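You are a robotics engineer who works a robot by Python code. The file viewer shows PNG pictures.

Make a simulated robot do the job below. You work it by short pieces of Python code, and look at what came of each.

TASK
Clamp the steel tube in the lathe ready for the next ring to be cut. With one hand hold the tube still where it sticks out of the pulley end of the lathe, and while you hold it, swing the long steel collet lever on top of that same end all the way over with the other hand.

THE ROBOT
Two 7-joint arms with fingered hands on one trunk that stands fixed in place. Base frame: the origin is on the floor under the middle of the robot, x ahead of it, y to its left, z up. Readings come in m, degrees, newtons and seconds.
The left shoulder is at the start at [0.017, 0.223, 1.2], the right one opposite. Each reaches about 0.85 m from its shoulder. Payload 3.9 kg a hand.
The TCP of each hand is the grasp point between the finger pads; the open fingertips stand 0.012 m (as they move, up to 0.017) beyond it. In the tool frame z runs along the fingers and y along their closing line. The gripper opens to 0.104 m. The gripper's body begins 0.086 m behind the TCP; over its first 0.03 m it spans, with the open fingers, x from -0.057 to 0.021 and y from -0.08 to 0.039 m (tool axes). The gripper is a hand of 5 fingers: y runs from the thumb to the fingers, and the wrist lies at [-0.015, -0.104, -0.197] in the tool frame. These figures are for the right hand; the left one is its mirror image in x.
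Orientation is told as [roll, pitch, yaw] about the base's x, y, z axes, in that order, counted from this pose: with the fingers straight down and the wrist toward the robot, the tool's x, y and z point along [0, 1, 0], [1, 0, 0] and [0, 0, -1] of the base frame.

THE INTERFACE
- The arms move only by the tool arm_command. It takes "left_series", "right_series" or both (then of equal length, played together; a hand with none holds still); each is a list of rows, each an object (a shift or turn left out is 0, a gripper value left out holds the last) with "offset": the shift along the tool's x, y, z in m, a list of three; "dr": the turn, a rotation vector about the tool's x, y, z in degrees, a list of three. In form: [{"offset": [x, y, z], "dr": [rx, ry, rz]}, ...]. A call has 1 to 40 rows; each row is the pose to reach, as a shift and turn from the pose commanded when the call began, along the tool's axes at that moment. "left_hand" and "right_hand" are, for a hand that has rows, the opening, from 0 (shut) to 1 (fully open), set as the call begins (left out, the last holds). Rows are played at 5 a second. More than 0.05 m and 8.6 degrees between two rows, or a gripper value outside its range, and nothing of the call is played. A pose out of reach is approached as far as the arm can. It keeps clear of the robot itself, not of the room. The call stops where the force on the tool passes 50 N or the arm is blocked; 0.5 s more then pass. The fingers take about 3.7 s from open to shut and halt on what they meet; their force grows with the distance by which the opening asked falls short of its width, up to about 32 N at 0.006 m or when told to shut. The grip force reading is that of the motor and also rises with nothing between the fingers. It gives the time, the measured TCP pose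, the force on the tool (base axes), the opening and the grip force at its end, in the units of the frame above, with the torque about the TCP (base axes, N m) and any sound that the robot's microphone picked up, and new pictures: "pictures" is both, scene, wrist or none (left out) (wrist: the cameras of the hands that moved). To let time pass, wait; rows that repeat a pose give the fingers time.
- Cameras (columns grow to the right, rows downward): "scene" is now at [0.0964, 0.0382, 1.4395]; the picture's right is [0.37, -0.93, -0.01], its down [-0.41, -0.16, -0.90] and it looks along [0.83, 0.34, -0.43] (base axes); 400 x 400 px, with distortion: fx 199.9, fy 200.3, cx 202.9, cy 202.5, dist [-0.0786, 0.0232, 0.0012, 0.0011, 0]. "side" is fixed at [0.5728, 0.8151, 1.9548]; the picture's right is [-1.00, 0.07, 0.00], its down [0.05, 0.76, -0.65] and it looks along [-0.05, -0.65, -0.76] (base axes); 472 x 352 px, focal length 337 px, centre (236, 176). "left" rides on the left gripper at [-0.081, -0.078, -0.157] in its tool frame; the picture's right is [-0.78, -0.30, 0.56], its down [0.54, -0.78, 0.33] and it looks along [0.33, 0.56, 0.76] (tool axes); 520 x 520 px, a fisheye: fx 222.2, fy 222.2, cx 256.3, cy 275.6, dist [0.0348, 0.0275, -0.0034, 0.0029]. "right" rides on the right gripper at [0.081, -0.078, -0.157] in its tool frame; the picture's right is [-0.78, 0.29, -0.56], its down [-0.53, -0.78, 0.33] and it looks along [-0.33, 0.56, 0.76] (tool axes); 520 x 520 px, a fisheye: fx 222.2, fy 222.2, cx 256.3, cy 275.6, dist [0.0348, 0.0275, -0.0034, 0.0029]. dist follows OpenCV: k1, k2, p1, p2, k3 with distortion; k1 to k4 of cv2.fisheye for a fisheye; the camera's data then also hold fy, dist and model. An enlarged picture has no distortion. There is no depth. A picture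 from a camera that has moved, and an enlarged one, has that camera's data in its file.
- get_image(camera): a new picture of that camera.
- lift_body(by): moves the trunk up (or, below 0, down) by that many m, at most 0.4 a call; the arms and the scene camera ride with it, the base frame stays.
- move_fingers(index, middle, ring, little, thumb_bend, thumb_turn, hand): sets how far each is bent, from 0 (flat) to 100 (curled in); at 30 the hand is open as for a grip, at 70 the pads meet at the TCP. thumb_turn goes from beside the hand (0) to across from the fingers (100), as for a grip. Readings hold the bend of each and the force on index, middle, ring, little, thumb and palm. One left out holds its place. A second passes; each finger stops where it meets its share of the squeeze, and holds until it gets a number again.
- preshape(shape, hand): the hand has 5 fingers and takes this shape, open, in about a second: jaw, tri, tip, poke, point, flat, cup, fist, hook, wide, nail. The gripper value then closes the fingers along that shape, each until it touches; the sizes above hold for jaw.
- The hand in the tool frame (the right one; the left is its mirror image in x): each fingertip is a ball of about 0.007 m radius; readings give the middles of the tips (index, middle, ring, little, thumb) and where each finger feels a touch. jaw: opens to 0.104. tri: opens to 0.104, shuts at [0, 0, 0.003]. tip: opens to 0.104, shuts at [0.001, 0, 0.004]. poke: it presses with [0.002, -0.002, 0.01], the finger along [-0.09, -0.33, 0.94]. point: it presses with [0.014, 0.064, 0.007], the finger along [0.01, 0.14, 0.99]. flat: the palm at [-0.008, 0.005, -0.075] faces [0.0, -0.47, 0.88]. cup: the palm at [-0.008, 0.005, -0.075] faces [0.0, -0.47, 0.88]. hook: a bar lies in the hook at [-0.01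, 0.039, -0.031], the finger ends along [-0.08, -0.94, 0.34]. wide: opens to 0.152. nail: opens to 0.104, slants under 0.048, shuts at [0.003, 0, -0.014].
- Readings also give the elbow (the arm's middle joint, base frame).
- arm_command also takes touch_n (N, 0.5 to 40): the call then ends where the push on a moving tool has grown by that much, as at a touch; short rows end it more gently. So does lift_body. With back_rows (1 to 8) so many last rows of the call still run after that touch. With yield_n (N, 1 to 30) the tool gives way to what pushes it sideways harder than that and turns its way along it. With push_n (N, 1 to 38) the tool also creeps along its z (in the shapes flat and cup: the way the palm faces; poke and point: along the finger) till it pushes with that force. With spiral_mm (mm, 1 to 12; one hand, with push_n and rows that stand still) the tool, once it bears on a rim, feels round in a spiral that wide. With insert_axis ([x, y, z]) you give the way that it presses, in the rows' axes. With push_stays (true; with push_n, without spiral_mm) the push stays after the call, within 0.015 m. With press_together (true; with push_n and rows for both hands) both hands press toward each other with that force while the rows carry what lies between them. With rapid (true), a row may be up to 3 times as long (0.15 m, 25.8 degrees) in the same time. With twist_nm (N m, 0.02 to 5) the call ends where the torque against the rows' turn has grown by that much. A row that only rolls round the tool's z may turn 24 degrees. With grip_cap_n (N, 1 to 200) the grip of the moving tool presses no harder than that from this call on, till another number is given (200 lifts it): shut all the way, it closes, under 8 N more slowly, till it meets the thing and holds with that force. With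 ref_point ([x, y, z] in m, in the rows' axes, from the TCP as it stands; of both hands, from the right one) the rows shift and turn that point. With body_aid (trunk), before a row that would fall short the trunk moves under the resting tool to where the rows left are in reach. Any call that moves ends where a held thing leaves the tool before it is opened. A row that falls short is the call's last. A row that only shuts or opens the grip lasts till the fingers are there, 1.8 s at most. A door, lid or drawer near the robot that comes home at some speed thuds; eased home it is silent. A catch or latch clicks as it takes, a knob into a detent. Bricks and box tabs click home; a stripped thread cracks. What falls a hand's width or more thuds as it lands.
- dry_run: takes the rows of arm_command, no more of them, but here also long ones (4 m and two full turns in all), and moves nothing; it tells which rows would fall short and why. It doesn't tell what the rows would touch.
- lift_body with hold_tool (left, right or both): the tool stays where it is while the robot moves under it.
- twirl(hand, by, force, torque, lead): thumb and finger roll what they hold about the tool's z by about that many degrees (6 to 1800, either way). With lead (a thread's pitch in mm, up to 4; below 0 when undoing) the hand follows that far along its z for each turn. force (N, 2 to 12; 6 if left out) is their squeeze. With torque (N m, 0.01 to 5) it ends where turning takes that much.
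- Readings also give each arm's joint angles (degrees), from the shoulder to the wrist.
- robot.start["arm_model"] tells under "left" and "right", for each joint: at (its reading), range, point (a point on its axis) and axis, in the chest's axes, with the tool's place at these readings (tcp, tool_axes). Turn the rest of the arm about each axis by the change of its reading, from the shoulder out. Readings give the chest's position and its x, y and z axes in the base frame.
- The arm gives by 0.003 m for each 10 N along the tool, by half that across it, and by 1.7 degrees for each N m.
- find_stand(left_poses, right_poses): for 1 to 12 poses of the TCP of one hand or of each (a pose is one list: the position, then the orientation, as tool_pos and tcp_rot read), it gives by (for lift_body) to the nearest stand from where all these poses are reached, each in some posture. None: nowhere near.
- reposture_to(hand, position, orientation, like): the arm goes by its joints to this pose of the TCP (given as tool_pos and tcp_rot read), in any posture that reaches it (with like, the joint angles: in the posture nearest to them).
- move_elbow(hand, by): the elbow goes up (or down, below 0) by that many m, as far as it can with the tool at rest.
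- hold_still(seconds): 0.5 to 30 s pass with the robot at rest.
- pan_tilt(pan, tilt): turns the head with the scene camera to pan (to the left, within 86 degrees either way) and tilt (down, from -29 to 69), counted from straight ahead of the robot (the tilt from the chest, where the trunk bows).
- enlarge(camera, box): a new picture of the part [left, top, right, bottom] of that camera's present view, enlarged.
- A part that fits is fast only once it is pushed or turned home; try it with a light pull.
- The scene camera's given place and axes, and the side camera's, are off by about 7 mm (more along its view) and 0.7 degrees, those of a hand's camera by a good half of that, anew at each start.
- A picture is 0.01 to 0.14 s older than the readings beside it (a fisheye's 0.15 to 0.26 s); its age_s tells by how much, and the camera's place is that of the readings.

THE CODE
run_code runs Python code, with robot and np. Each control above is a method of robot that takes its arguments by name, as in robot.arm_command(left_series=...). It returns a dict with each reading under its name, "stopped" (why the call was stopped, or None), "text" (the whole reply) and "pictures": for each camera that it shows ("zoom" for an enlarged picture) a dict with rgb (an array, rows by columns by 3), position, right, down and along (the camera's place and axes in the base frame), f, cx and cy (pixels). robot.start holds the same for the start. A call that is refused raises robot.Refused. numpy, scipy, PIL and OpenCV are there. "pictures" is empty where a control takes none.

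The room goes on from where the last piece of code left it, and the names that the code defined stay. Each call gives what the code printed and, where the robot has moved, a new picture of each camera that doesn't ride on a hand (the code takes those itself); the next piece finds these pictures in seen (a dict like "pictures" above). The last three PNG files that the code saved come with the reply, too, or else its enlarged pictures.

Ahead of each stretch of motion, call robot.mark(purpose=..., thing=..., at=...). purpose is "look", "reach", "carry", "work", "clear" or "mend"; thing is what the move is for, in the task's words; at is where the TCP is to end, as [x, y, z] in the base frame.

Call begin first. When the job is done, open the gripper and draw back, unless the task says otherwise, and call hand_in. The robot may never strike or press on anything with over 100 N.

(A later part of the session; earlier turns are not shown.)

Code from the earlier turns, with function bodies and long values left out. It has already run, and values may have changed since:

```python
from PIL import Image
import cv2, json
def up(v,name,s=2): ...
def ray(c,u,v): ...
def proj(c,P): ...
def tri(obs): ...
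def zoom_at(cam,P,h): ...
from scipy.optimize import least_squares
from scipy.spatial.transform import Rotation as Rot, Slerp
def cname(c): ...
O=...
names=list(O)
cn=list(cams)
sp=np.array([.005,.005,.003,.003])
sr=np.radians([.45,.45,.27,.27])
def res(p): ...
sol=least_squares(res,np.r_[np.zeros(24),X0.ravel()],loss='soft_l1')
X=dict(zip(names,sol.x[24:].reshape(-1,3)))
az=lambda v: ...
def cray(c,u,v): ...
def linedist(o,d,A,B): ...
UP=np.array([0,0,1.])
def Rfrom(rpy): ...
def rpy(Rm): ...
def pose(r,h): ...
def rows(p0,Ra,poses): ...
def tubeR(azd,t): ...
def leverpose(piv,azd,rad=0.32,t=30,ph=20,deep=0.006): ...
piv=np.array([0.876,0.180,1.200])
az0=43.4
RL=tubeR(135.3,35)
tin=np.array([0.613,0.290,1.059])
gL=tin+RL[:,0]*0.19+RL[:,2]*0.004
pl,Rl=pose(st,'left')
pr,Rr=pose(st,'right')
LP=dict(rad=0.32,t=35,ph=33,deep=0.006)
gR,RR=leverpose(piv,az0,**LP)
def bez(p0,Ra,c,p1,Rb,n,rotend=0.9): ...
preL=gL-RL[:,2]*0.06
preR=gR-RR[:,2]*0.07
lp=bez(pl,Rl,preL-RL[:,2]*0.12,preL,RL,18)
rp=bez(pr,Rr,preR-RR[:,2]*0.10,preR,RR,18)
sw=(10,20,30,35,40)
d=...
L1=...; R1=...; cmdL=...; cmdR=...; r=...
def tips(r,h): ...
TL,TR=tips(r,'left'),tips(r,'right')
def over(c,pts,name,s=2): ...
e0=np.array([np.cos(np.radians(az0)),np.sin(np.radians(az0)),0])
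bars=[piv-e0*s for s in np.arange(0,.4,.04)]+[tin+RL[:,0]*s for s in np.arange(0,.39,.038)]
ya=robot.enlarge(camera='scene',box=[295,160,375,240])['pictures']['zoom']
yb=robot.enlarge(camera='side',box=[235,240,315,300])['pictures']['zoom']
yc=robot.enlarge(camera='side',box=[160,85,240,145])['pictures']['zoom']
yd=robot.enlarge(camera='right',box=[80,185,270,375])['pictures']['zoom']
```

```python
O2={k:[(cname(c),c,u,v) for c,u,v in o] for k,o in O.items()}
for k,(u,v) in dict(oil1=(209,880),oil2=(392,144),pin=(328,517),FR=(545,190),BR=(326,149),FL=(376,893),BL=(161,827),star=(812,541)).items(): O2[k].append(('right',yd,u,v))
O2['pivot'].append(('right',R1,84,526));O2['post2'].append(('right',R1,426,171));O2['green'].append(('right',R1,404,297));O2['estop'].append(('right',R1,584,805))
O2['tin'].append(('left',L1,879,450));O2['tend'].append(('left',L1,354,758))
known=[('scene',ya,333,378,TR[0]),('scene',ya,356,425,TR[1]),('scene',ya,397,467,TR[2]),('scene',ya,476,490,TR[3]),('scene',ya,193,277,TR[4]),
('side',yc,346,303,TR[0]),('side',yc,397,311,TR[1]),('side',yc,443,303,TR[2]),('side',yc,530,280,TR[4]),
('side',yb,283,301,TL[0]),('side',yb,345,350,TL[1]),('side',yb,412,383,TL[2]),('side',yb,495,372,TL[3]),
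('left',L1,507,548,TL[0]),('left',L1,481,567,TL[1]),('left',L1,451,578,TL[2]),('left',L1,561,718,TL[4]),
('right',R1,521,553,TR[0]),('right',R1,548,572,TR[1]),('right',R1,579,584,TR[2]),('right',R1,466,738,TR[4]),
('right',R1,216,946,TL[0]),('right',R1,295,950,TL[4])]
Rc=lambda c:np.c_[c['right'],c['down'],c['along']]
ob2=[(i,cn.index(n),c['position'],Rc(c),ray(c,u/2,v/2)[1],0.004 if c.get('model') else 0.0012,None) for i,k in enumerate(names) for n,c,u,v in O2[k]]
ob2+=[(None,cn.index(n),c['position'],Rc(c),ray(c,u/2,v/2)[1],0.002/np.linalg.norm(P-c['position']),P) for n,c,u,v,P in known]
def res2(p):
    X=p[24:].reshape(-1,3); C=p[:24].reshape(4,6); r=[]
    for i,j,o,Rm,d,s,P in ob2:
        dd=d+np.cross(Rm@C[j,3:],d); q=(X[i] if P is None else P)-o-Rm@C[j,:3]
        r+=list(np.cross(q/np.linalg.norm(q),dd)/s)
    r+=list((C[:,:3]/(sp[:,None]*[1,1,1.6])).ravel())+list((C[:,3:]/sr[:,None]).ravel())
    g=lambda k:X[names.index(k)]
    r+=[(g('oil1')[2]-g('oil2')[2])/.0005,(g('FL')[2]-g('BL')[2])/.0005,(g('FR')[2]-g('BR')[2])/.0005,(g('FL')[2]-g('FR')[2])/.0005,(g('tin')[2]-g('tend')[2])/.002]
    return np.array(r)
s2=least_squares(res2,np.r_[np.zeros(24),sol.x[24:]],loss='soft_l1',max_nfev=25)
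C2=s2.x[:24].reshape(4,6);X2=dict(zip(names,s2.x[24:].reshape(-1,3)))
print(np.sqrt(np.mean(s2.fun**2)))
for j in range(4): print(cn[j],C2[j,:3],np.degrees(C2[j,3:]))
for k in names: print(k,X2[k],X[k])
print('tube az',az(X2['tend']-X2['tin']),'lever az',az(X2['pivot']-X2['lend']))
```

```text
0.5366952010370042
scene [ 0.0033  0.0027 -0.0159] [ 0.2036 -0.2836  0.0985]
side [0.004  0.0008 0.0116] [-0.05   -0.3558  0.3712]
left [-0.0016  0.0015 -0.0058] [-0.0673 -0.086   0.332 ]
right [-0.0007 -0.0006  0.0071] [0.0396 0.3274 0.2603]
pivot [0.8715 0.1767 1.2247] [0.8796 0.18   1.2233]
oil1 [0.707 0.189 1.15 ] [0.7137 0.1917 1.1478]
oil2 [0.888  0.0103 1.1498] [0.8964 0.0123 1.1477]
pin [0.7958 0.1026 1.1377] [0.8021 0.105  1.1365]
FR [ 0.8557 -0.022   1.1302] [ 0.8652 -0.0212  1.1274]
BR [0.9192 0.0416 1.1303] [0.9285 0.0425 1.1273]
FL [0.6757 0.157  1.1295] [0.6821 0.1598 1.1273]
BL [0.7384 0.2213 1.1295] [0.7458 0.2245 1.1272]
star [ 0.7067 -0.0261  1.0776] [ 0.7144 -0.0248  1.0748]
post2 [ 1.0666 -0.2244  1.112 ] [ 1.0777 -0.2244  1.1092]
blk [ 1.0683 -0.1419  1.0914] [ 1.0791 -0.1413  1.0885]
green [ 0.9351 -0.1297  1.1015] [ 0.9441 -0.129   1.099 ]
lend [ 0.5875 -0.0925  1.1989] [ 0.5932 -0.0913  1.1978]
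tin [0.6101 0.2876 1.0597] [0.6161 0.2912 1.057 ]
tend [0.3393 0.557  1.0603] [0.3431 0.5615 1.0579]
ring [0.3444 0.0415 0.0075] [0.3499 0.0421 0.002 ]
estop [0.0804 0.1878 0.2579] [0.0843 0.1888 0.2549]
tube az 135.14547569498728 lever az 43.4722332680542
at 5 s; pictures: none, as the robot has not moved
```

```python
piv=np.array([0.8715,0.1767,1.199]);az0=43.5
RL=tubeR(135.2,35);tin=np.array([0.6101,0.2876,1.060]);gL=tin+RL[:,0]*0.19+RL[:,2]*0.004
gR,RR=leverpose(piv,az0,**LP)
tube_ref=robot.enlarge(camera='side',box=[285,290,355,342])['pictures']['zoom']
def line(a,b,n): return bez(a[0],a[1],(a[0]+b[0])/2,b[0],b[1],n,1.0)
lp=line(cmdL,(gL,RL),7);rp=line(cmdR,(gR,RR),7)
robot.mark(purpose='reach',thing='steel tube (left hand) and collet lever (right hand)',at=[float(x) for x in gL])
r=robot.arm_command(left_series=rows(*cmdL,lp),right_series=rows(*cmdR,rp),left_hand=0.42,right_hand=0.42)
cmdL=lp[-1];cmdR=rp[-1]
def show(r):
    print('stopped:',r['stopped'])
    for l in r['text'].split('\n'):
        if not any(w in l for w in ('chest','head pan','trunk','allow a turn','elbow')): print(l)
show(r)
if not r['stopped'] and np.linalg.norm(r['left_force'])<4:
    robot.mark(purpose='reach',thing='steel tube',at=[float(x) for x in gL])
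    r=robot.arm_command(left_series=[{'offset':[0,0,0]}],left_hand=0.0);show(r)
up(robot.get_image(camera='left')['pictures']['left'],'l.png');up(robot.get_image(camera='right')['pictures']['right'],'r.png')
```

```text
stopped: None
clock: 7.1
left_tool_pos: [0.4765, 0.4217, 1.057]
left_tcp_rot: [-0.1, -35.0, 45.2]
left_force: [0.7, 0.4, -0.6]
left_moment: [-0.02, -0.01, 0.01]
left_opening: 0.0433
left_grip_force: 0.1
left_shape: jaw
left_bend: [53.0, 53.0, 53.0, 53.0, 53.0, 100.0]
left_finger forces: [0.0, 0.1, 0.0, 0.0, 0.0, 0.1]
left_fingertips: [[-0.0055, 0.0297, 0.0037], [0.0108, 0.0289, 0.0037], [0.027, 0.0298, -0.0004], [0.0418, 0.0318, -0.0122], [0.0, -0.0293, 0.0036]]
left_joint angles: [109.6, 69.3, -119.5, 127.2, 18.0, -96.6, 106.7]
right_tool_pos: [0.6381, -0.0374, 1.1961]
right_tcp_rot: [35.0, 33.0, -46.4]
right_force: [-0.4, 0.1, -0.6]
right_moment: [0.0, -0.02, 0.01]
right_opening: 0.0434
right_grip_force: 0.1
right_shape: jaw
right_bend: [53.0, 53.0, 53.0, 53.0, 53.0, 100.0]
right_finger forces: [0.0, 0.1, 0.1, 0.0, 0.0, 0.0]
right_fingertips: [[0.006, 0.0292, 0.0038], [-0.0112, 0.0291, 0.0035], [-0.0277, 0.03, 0.0007], [-0.042, 0.0324, -0.012], [-0.0004, -0.03, 0.0032]]
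right_joint angles: [106.7, 18.3, -82.3, 59.9, -92.0, 80.5, -70.0]
stopped: None
clock: 9.1
left_tool_pos: [0.4762, 0.421, 1.0562]
left_tcp_rot: [0.4, -34.9, 44.7]
left_force: [1.0, 0.9, -0.1]
left_mean force: [0.56, 0.65, 0.43]
left_moment: [0.18, 0.13, -0.11]
left_opening: 0.018
left_grip_force: 32.1
left_shape: jaw
left_bend: [63.0, 62.0, 62.0, 66.0, 63.0, 100.0]
left_finger forces: [15.2, 7.4, 3.8, 4.7, 29.5, 0.0]
left_fingertips: [[-0.0067, 0.0171, 0.0045], [0.01, 0.0183, 0.0036], [0.0278, 0.0197, 0.0007], [0.0421, 0.0157, -0.012], [-0.0012, -0.0147, 0.0022]]
left_touch: [[-0.0076, 0.0128, 0.002], [0.0097, 0.0147, 0.0021], [0.0267, 0.0146, -0.0005], [0.0419, 0.0118, -0.0095], [-0.0006, -0.0101, 0.0003]]
left_joint angles: [109.5, 69.2, -119.6, 127.1, 18.0, -96.6, 106.4]
right_tool_pos: [0.6379, -0.0373, 1.196]
right_tcp_rot: [34.9, 33.0, -46.4]
right_force: [-0.4, 0.2, -1.8]
right_mean force: [-0.01, 0.16, -0.08]
right_moment: [-0.03, -0.02, 0.04]
right_opening: 0.0434
right_grip_force: 0.1
right_shape: jaw
right_bend: [53.0, 53.0, 53.0, 53.0, 53.0, 100.0]
right_finger forces: [0.0, 0.0, 0.0, 0.1, 0.1, 0.1]
right_fingertips: [[0.006, 0.0292, 0.0038], [-0.0112, 0.0291, 0.0035], [-0.0277, 0.03, 0.0007], [-0.042, 0.0324, -0.012], [-0.0004, -0.03, 0.0032]]
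right_joint angles: [106.7, 18.4, -82.3, 60.2, -92.0, 80.6, -69.9]
at 9 s; pictures: scene, side, l.png, r.png
```

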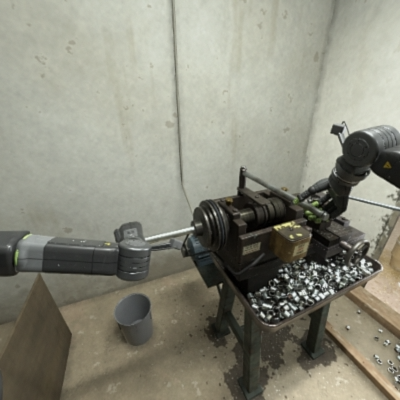

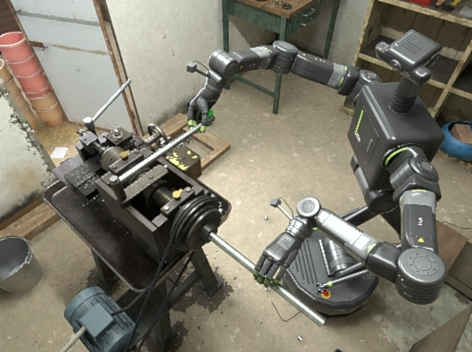

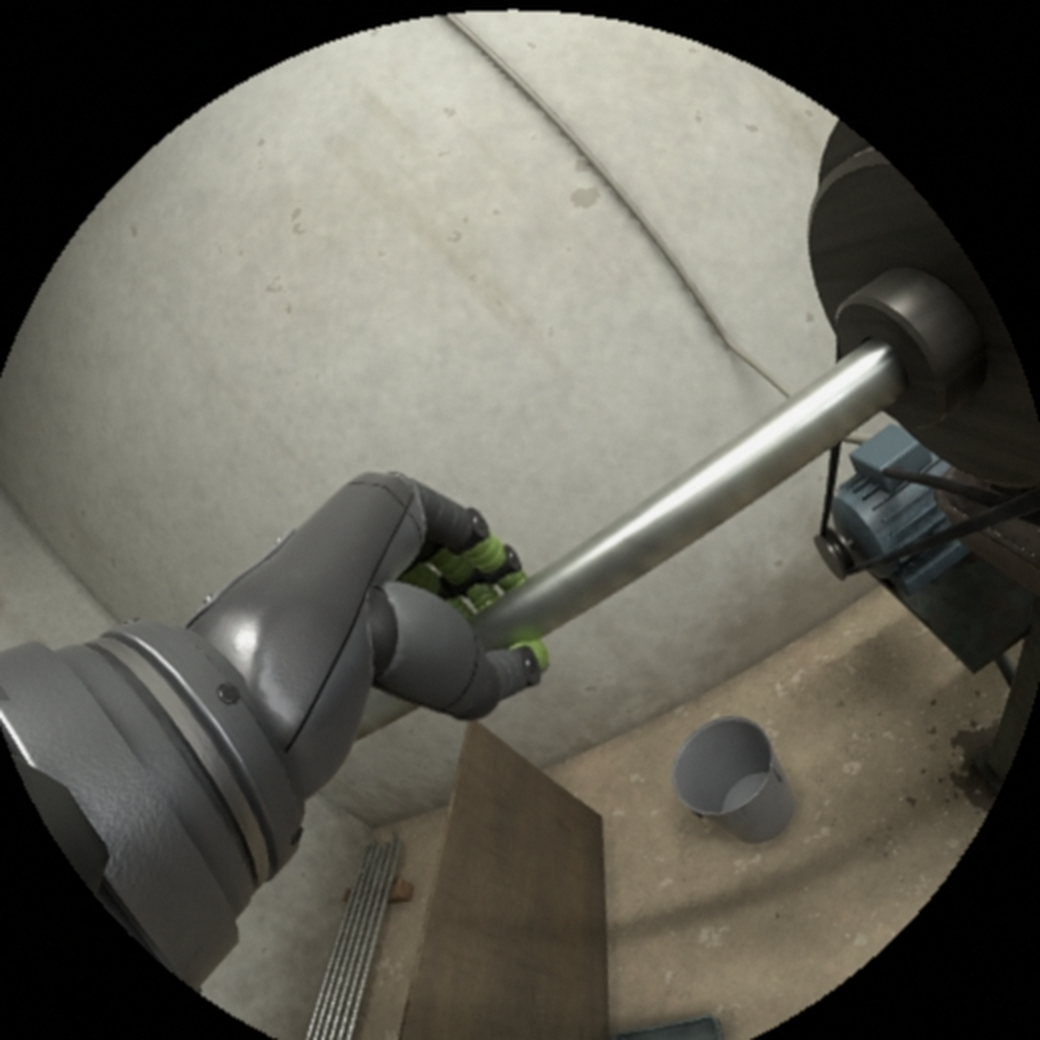

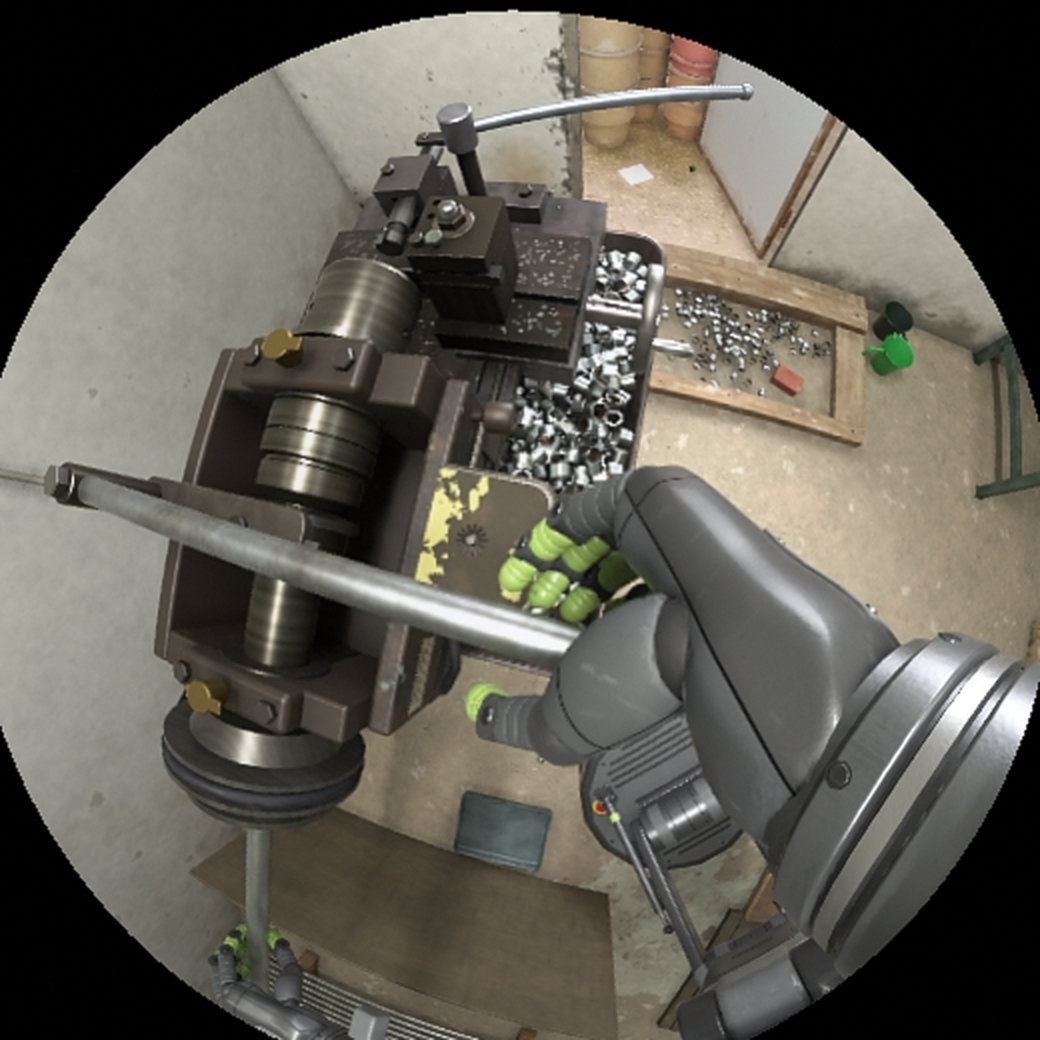

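```python
robot.mark(purpose='reach',thing='collet lever',at=[float(x) for x in gR])
r=robot.arm_command(right_series=[{'offset':[0,0,0]}],right_hand=0.0);show(r)
t2=robot.enlarge(camera='side',box=[285,290,355,342])['pictures']['zoom']
Image.fromarray(np.hstack([tube_ref['rgb'],t2['rgb']])).save('t.png')
up(robot.enlarge(camera='side',box=[160,85,240,145])['pictures']['zoom'],'a.png')
up(robot.enlarge(camera='scene',box=[280,165,360,245])['pictures']['zoom'],'b.png')
```

```text
stopped: None
clock: 11.6
left_tool_pos: [0.4759, 0.421, 1.0566]
left_tcp_rot: [0.3, -34.9, 44.7]
left_force: [1.1, 0.1, -0.4]
left_mean force: [0.45, 1.5, 0.12]
left_moment: [0.17, 0.19, -0.12]
left_opening: 0.0175
left_grip_force: 32.5
left_shape: jaw
left_bend: [63.0, 63.0, 62.0, 66.0, 63.0, 100.0]
left_finger forces: [14.7, 7.2, 3.5, 4.8, 29.6, 0.1]
left_fingertips: [[-0.0067, 0.0171, 0.0045], [0.01, 0.0183, 0.0036], [0.0278, 0.0197, 0.0007], [0.0421, 0.0157, -0.012], [-0.0012, -0.0147, 0.0022]]
left_touch: [[-0.008, 0.0134, 0.0022], [0.0104, 0.0134, 0.0021], [0.0269, 0.0143, -0.0009], [0.042, 0.0113, -0.0096], [-0.0002, -0.0113, 0.0014]]
left_joint angles: [109.5, 68.9, -119.5, 127.0, 18.1, -96.7, 106.5]
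right_tool_pos: [0.6337, -0.032, 1.1909]
right_tcp_rot: [34.2, 33.2, -46.4]
right_force: [-11.5, 6.5, -5.5]
right_mean force: [-1.86, 1.46, -0.65]
right_moment: [-0.06, 0.16, -0.05]
right_opening: 0.0043
right_grip_force: 31.8
right_shape: jaw
right_bend: [68.0, 74.0, 71.0, 71.0, 68.0, 100.0]
right_finger forces: [21.7, 0.1, 0.0, 2.2, 24.0, 0.0]
right_fingertips: [[0.0084, 0.0117, 0.0034], [-0.0107, -0.003, -0.0013], [-0.0268, 0.0041, 0.0015], [-0.0418, 0.0062, -0.0117], [0.0006, -0.0052, 0.001]]
right_touch: [[0.0103, 0.0116, -0.0026], -, -, [-0.049, 0.0144, -0.0499], [0.0012, -0.0039, -0.0073]]
right_joint angles: [106.3, 18.3, -82.5, 60.8, -91.7, 80.7, -69.5]
at 12 s; pictures: scene, side, t.png, a.png, b.png
```

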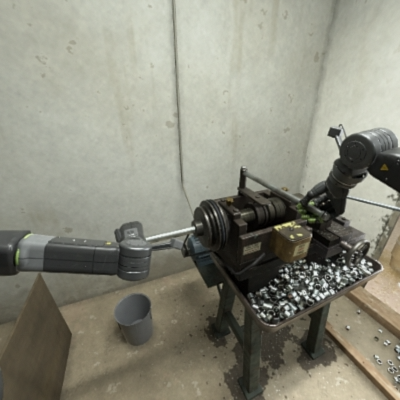

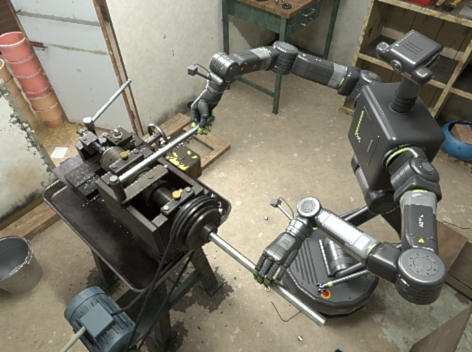

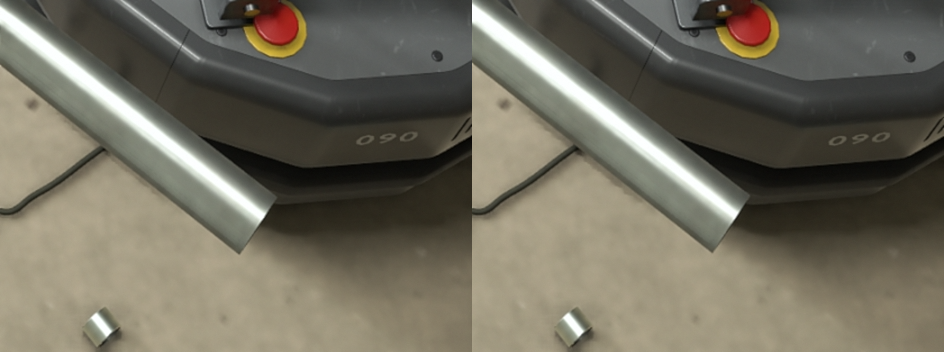

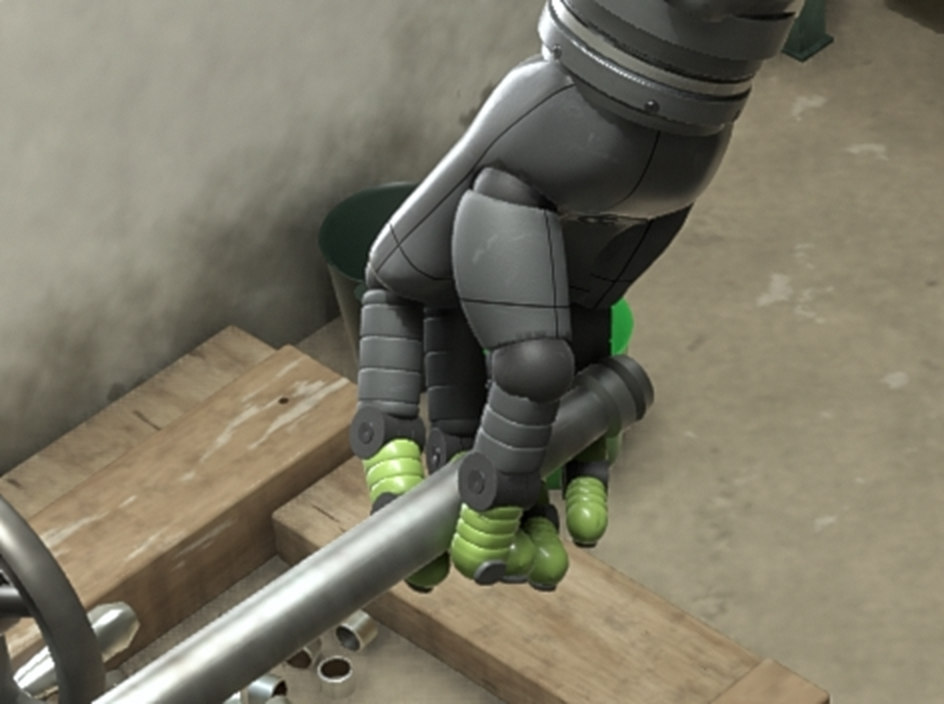

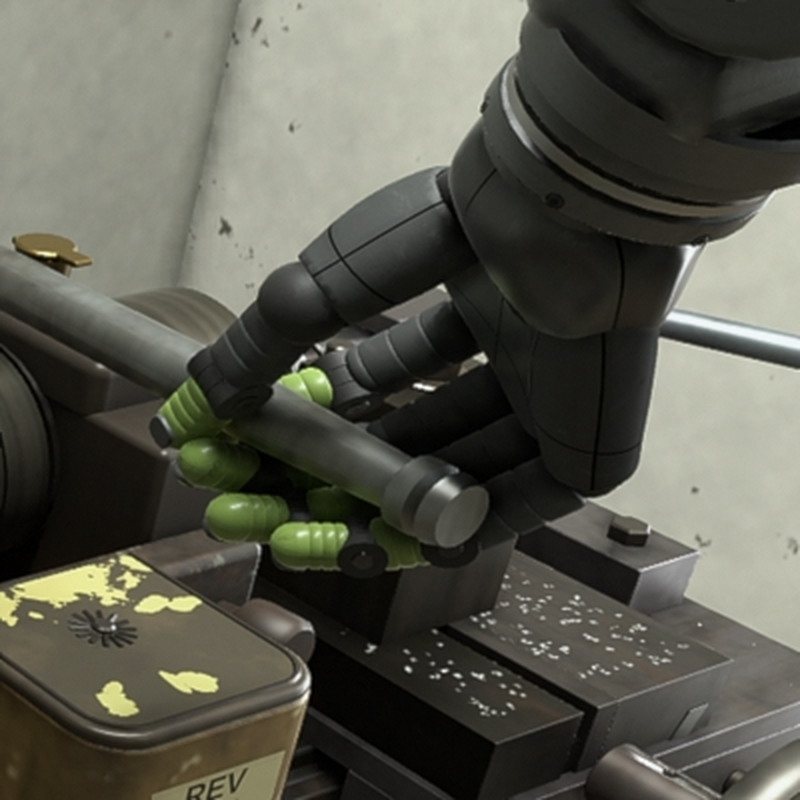

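```python
def swing(r,angs,touch,dz=0.0,drad=0.0):
    p,Rm=pose(r,'right');c=np.array([piv[0],piv[1],p[2]]);ps=[]
    for i,a in enumerate(angs):
        Q=Rot.from_rotvec(-UP*a,degrees=True).as_matrix();k=min(1,(i+1)/4)
        v=p-c;v=v*(1+drad*k/np.linalg.norm(v))
        ps.append((c+Q@v+UP*dz*k,Q@Rm))
    robot.mark(purpose='work',thing='collet lever',at=[float(x) for x in ps[-1][0]])
    return robot.arm_command(right_series=rows(p,Rm,ps),touch_n=touch)
def lev(r):
    p,Rm=pose(r,'right');e=piv-p;e[2]=0;rad=np.linalg.norm(e);e/=rad;F=np.array(r['right_force'])
    print('swing',az0-az(e),'rad',rad,'z',p[2],'F resist',F@np.cross(e,UP),'F to pivot',F@e,'Fz',F[2],'torque about pivot',np.cross(p-piv,F)[2]+r['right_moment'][2])
lev(r)
r=swing(r,[0.3]+list(np.arange(1,26.1,0.8)),30,dz=-0.002);show(r);lev(r)
up(robot.get_image(camera='right')['pictures']['right'],'r.png')
up(robot.enlarge(camera='side',box=[100,110,260,230])['pictures']['zoom'],'a.png')
```

```text
swing 2.228896977269507 rad 0.3163929992904394 z 1.1909 F resist -12.471040790564137 F to pivot -4.355816984227579 Fz -5.5 torque about pivot -3.9957499999999997
stopped: None
clock: 18.6
left_tool_pos: [0.477, 0.422, 1.0566]
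left_tcp_rot: [0.4, -35.0, 44.9]
left_force: [1.9, 2.9, 0.8]
left_moment: [0.13, 0.15, -0.14]
left_opening: 0.0169
left_grip_force: 31.3
left_shape: jaw
left_bend: [63.0, 62.0, 62.0, 66.0, 63.0, 100.0]
left_finger forces: [15.6, 7.3, 4.6, 5.6, 29.2, 0.0]
left_fingertips: [[-0.0078, 0.0165, 0.0045], [0.0096, 0.0173, 0.0027], [0.0264, 0.0171, -0.0004], [0.0421, 0.0157, -0.012], [-0.0012, -0.0147, 0.0022]]
left_touch: [[-0.0084, 0.0133, 0.0016], [0.0097, 0.0132, 0.0015], [0.0274, 0.014, -0.001], [0.0422, 0.011, -0.0105], [-0.0012, -0.011, 0.0012]]
left_joint angles: [109.5, 68.9, -119.4, 126.8, 18.1, -96.7, 106.4]
right_tool_pos: [0.5681, 0.0876, 1.1888]
right_tcp_rot: [34.8, 33.5, -71.4]
right_force: [-11.9, -1.2, -7.8]
right_moment: [0.25, -0.22, 0.35]
right_opening: 0.0019
right_grip_force: 32.0
right_shape: jaw
right_bend: [70.0, 73.0, 71.0, 70.0, 71.0, 100.0]
right_finger forces: [12.4, 11.3, 0.0, 7.9, 39.1, 0.0]
right_fingertips: [[0.0061, 0.008, 0.0031], [-0.0093, -0.0032, 0.0011], [-0.0271, 0.0007, 0.0016], [-0.0419, 0.009, -0.0131], [0.0014, 0.0, -0.0006]]
right_touch: [[0.006, 0.0171, -0.0147], [-0.002, 0.0142, -0.0155], -, [-0.0489, 0.0171, -0.0553], [0.0009, -0.0016, -0.0059]]
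right_joint angles: [111.5, 3.6, -87.1, 70.6, -98.4, 88.6, -20.9]
swing 27.133978000782015 rad 0.3162125392833118 z 1.1888 F resist -2.201715344932062 F to pivot -11.755953791160065 Fz -7.8 torque about pivot -0.34621
at 19 s; pictures: scene, side, r.png, a.png
```

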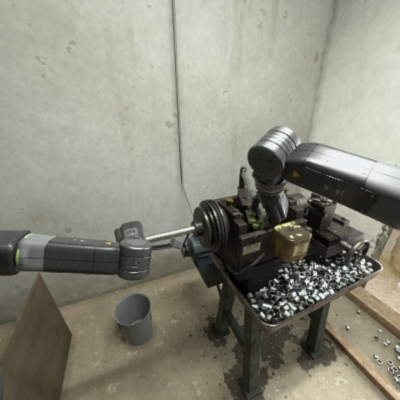

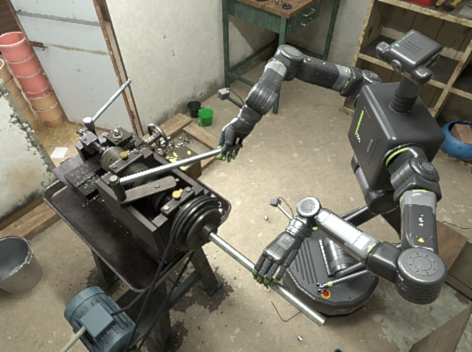

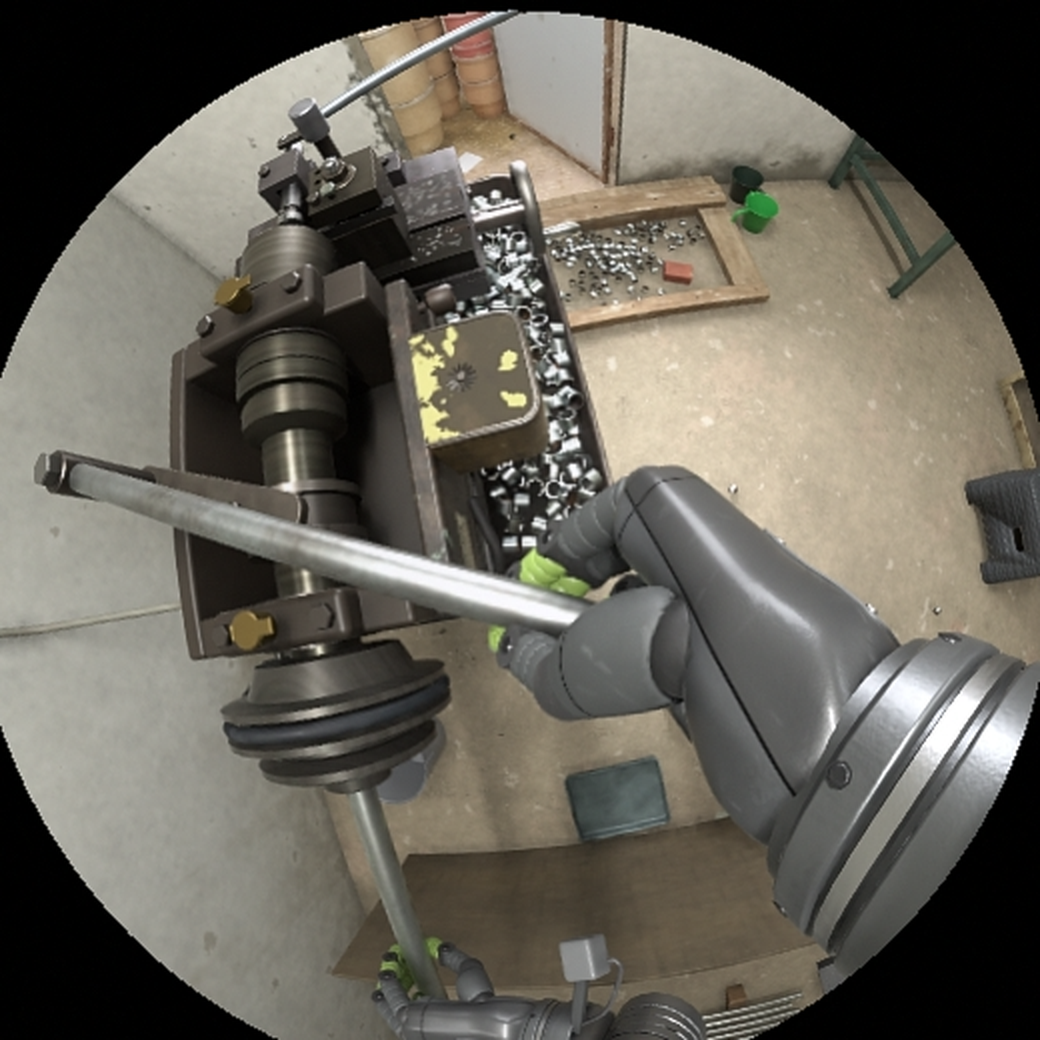

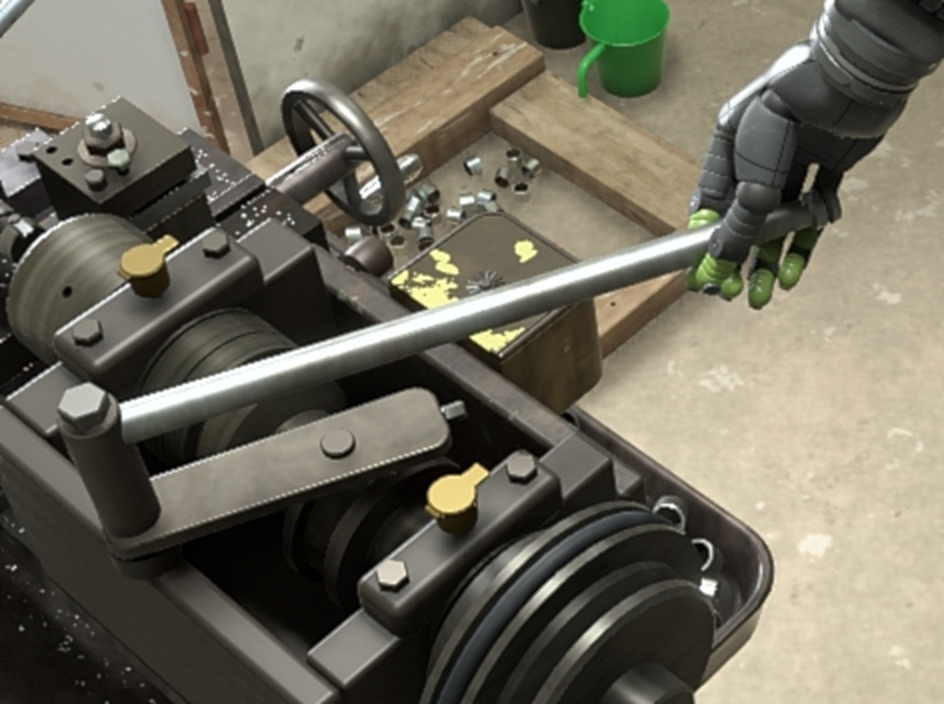

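```python
r=swing(r,list(np.arange(0.5,14.1,0.5)),18,dz=-0.002,drad=0.003);show(r);lev(r)
up(robot.get_image(camera='right')['pictures']['right'],'r.png')
a2=robot.enlarge(camera='side',box=[100,110,260,230])['pictures']['zoom'];up(a2,'a.png')
```

```text
stopped: stopped in row 6 (right hand): the force on the tool changed by as much as was asked; the commanded pose now lies on the row's line, as far along as the tool got
clock: 20.3
left_tool_pos: [0.4773, 0.4223, 1.0565]
left_tcp_rot: [1.0, -34.9, 44.5]
left_force: [2.8, -2.2, -0.2]
left_moment: [0.15, 0.17, -0.08]
left_opening: 0.0168
left_grip_force: 32.1
left_shape: jaw
left_bend: [63.0, 63.0, 62.0, 66.0, 63.0, 100.0]
left_finger forces: [15.8, 6.9, 3.3, 4.3, 29.7, 0.1]
left_fingertips: [[-0.0073, 0.0156, 0.0038], [0.0096, 0.0167, 0.0044], [0.0261, 0.0176, 0.0002], [0.0426, 0.0139, -0.012], [-0.0012, -0.0147, 0.0022]]
left_touch: [[-0.007, 0.013, 0.002], [0.0097, 0.0121, 0.0021], [0.026, 0.0134, -0.0016], [0.0424, 0.0116, -0.0102], [-0.0015, -0.0107, 0.0012]]
left_joint angles: [109.5, 69.2, -119.4, 126.9, 18.0, -96.4, 105.8]
right_tool_pos: [0.5671, 0.0894, 1.1864]
right_tcp_rot: [35.4, 33.7, -71.8]
right_force: [-1.2, -4.7, -0.1]
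right_moment: [0.16, -0.19, 0.53]
right_opening: 0.0015
right_grip_force: 32.2
right_shape: jaw
right_bend: [70.0, 73.0, 71.0, 70.0, 72.0, 100.0]
right_finger forces: [10.5, 0.0, 0.0, 9.1, 2.3, 0.1]
right_fingertips: [[0.0061, 0.008, 0.0031], [-0.0084, -0.0031, 0.0], [-0.0271, 0.0007, 0.0016], [-0.0432, 0.01, -0.012], [0.0035, 0.0002, -0.0009]]
right_touch: [[0.0064, 0.0168, -0.0166], -, -, [-0.0479, 0.0167, -0.0592], [0.003, -0.0031, -0.0205]]
right_joint angles: [111.4, 3.2, -87.2, 71.1, -98.8, 88.6, -19.3]
stopped in row 6 (right hand): the force on the tool changed by as much as was asked; the commanded pose now lies on the row's line, as far along as the tool got
swing 27.497442543963544 rad 0.3166712017219122 z 1.1864 F resist 4.187055825696361 F to pivot -2.449196503448052 Fz -0.1 torque about pivot 1.8559200000000002
at 20 s; pictures: scene, side, r.png, a.png
```

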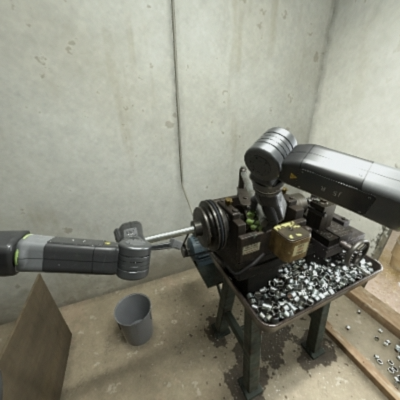

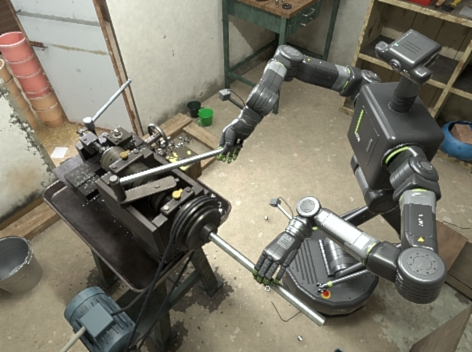

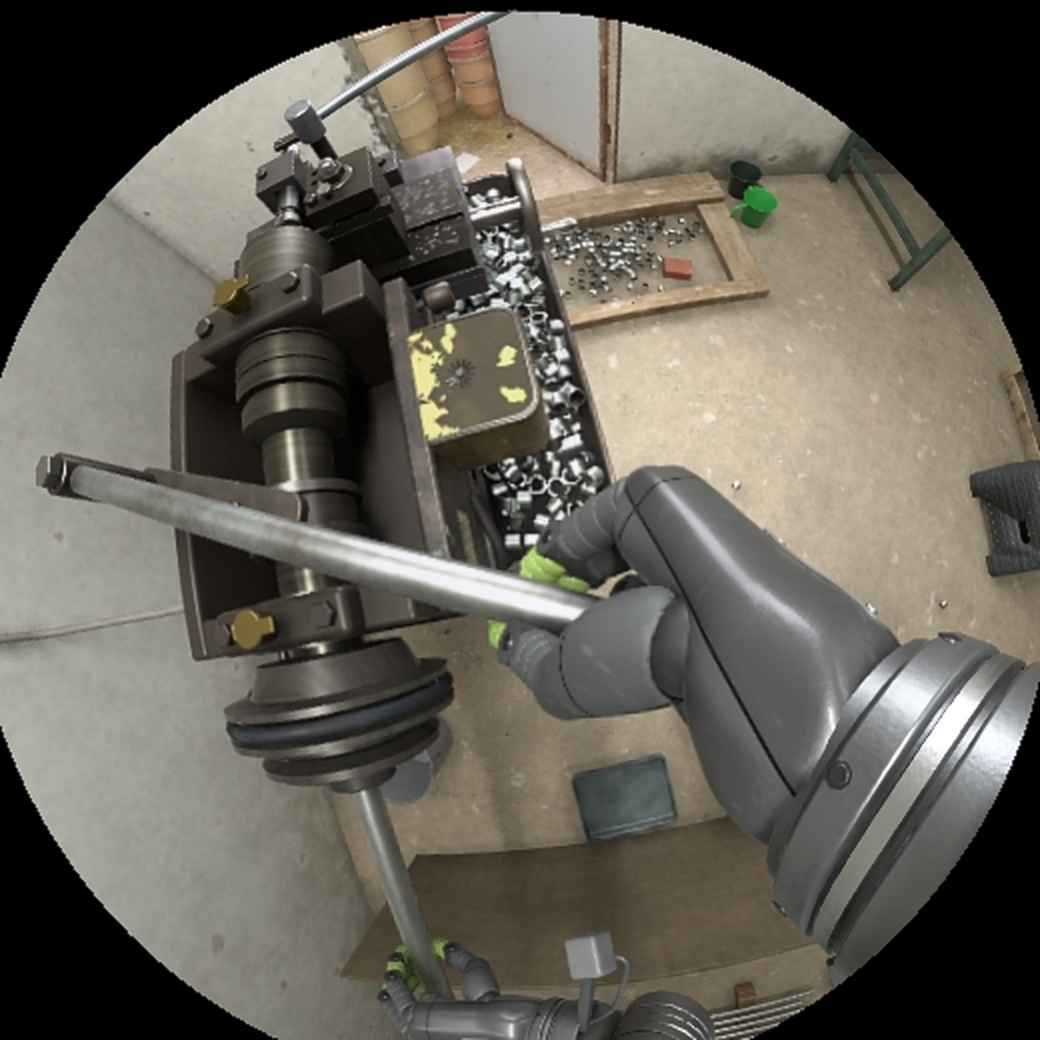

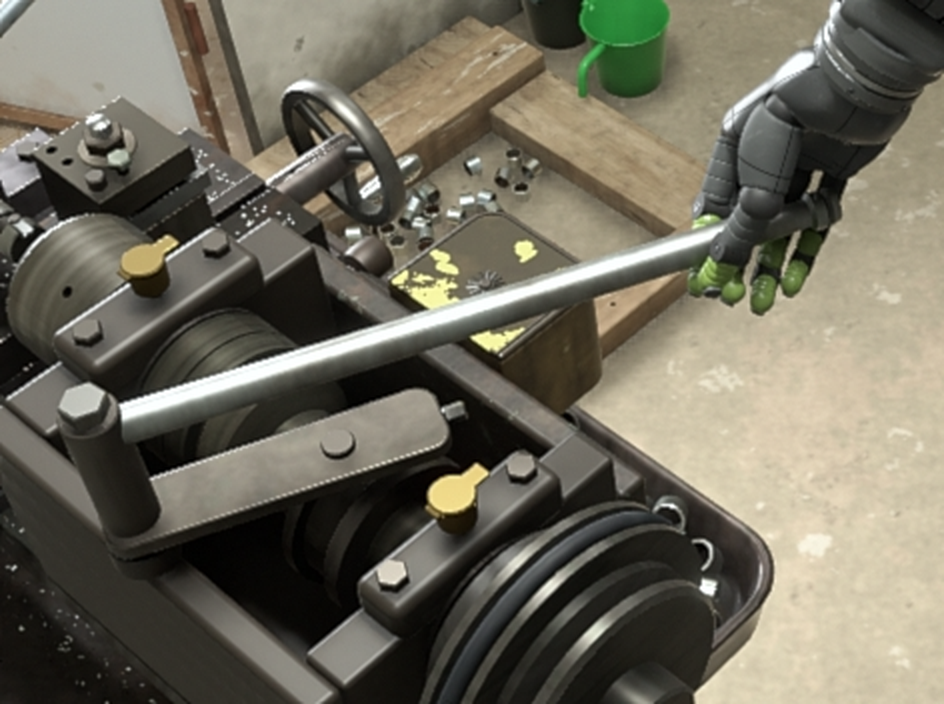

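```python
def cray2(n,c,u,v):
    j=cn.index(n);o,d=ray(c,u,v);Rm=Rc(c);return o+Rm@C2[j,:3],d+np.cross(Rm@C2[j,3:],d)
def onz(n,c,u,v,z):
    o,d=cray2(n,c,u,v);return o+d*(z-o[2])/d[2]
for u,v in ((680,252),(500,305),(825,210)):
    print(az0-az(piv-onz('side',a2,u/2,v/2,1.199)))
print('start',az0-az(piv-onz('side',yc,432/2,514/2,1.199)),'pin',az0-az(piv-onz('side',a2,337/2,441/2,1.1377)))
b1=robot.enlarge(camera='right',box=[85,190,235,340])['pictures']['zoom'];up(b1,'a.png')
b2=robot.enlarge(camera='side',box=[160,135,240,195])['pictures']['zoom'];up(b2,'b.png')
t2=robot.enlarge(camera='side',box=[285,290,355,342])['pictures']['zoom']
Image.fromarray(np.hstack([tube_ref['rgb'],t2['rgb']])).save('t.png')
```

```text
24.116864522236657
23.480180252083017
24.472504818518555
start -0.15380077486184973 pin 23.31924473254075
at 20 s; pictures: a.png, b.png, t.png
```

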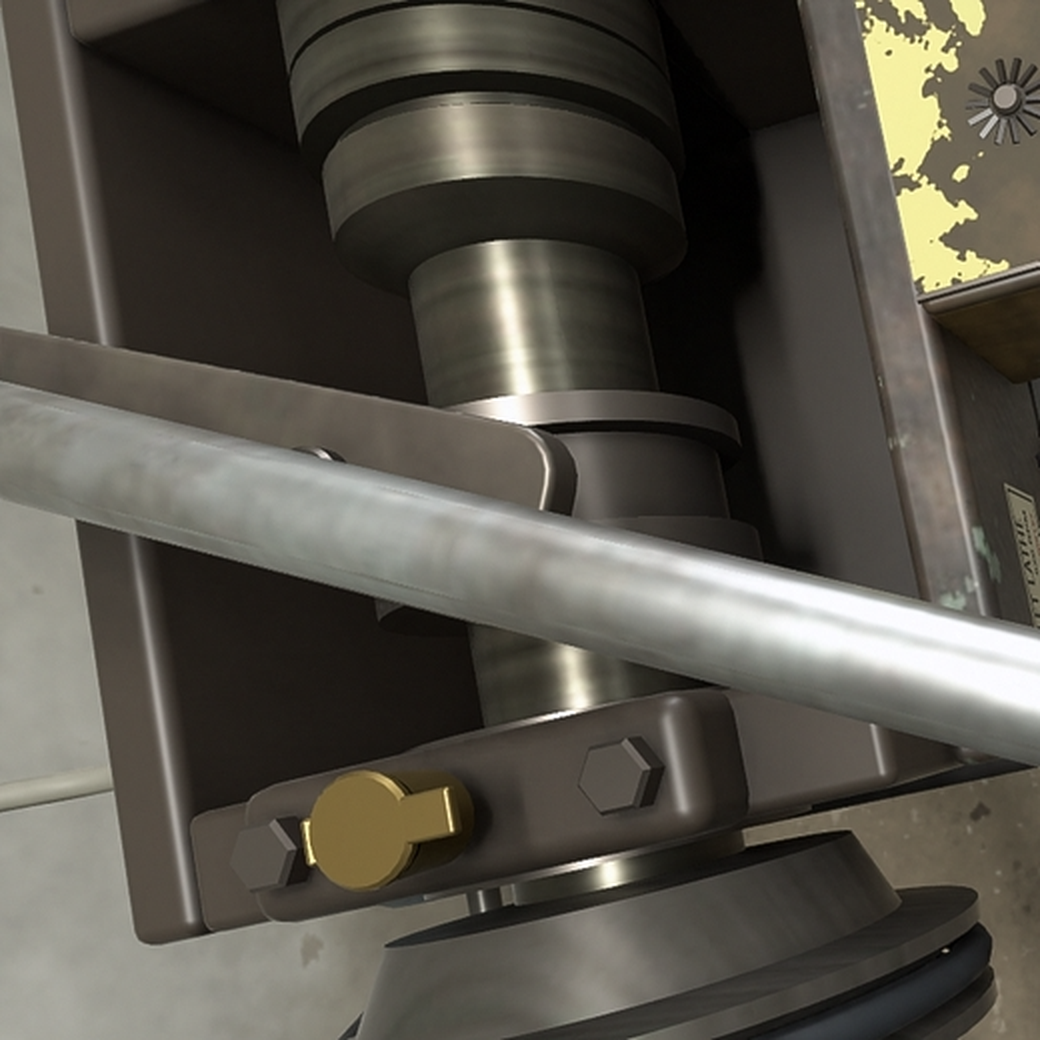

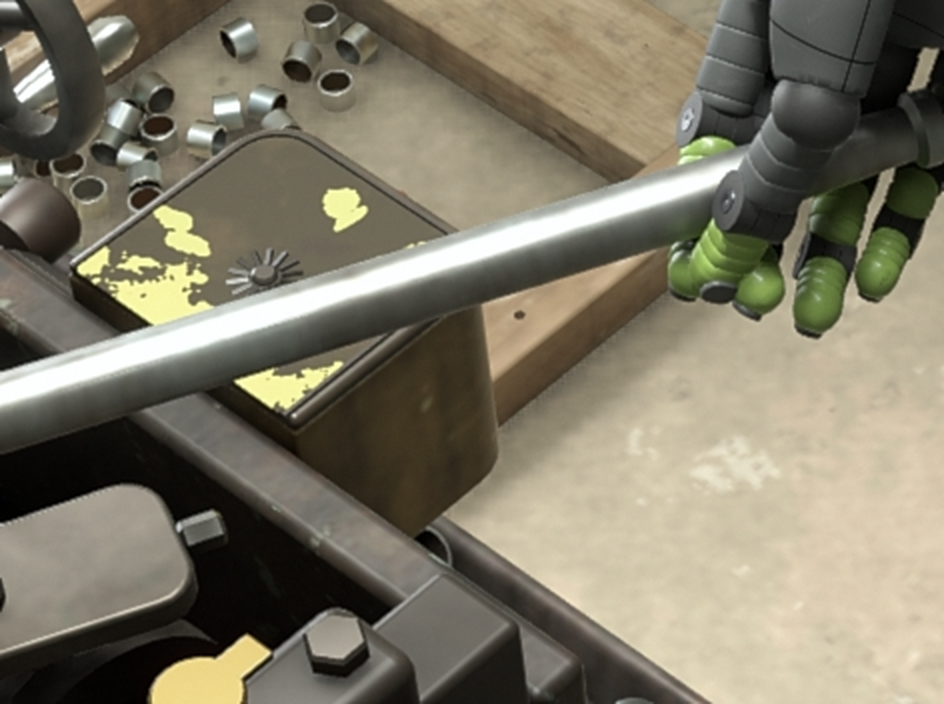

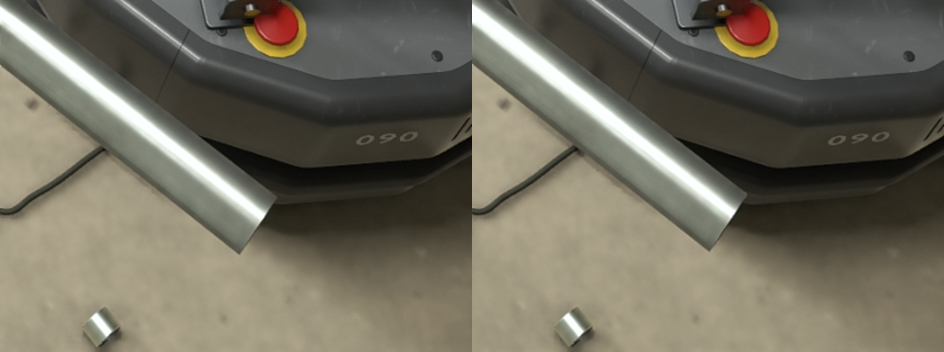

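```python
r=swing(r,list(np.arange(0.25,9.1,0.25)),28);show(r);lev(r)
b3=robot.enlarge(camera='side',box=[160,135,240,195])['pictures']['zoom'];up(b3,'b.png')
```

```text
stopped: stopped in row 17 (right hand): the force on the tool changed by as much as was asked; the commanded pose now lies on the row's line, as far along as the tool got
clock: 24.1
left_tool_pos: [0.4765, 0.422, 1.056]
left_tcp_rot: [1.2, -34.9, 44.1]
left_force: [3.5, -3.9, 1.1]
left_moment: [0.12, 0.18, -0.15]
left_opening: 0.0162
left_grip_force: 32.2
left_shape: jaw
left_bend: [63.0, 63.0, 62.0, 67.0, 63.0, 100.0]
left_finger forces: [15.3, 7.1, 3.7, 4.2, 28.2, 0.0]
left_fingertips: [[-0.0073, 0.0156, 0.0038], [0.0115, 0.017, 0.0037], [0.0261, 0.0176, 0.0002], [0.0411, 0.0144, -0.0126], [-0.0014, -0.0158, 0.0016]]
left_touch: [[-0.0072, 0.0128, 0.0017], [0.0104, 0.013, 0.0017], [0.0254, 0.0125, -0.0013], [0.0421, 0.0108, -0.0093], [-0.0027, -0.0114, 0.0002]]
left_joint angles: [109.5, 69.7, -119.4, 126.9, 17.8, -95.9, 105.4]
right_tool_pos: [0.5647, 0.0935, 1.1819]
right_tcp_rot: [36.7, 34.4, -73.1]
right_force: [-0.2, -8.0, 0.8]
right_moment: [0.29, -0.23, 0.4]
right_opening: 0.0002
right_grip_force: 32.7
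right_shape: jaw
right_bend: [68.0, 73.0, 73.0, 69.0, 74.0, 100.0]
right_finger forces: [0.0, 0.0, 3.7, 5.3, 0.5, 0.1]
right_fingertips: [[0.0057, 0.0099, 0.0038], [-0.0094, -0.0046, -0.0001], [-0.0277, -0.003, -0.0017], [-0.0434, 0.0117, -0.0128], [0.0033, 0.0028, -0.0021]]
right_touch: [-, -, [-0.0315, 0.0194, -0.0583], [-0.0449, 0.0182, -0.0643], [0.0068, -0.0001, -0.0229]]
right_joint angles: [111.2, 2.8, -87.7, 72.4, -99.8, 88.3, -15.2]
stopped in row 17 (right hand): the force on the tool changed by as much as was asked; the commanded pose now lies on the row's line, as far along as the tool got
swing 28.327084654474742 rad 0.3178812356840209 z 1.1819 F resist 7.668776028111246 F to pivot -2.2868918274956314 Fz 0.8 torque about pivot 2.8377600000000003
at 24 s; pictures: scene, side, b.png
```

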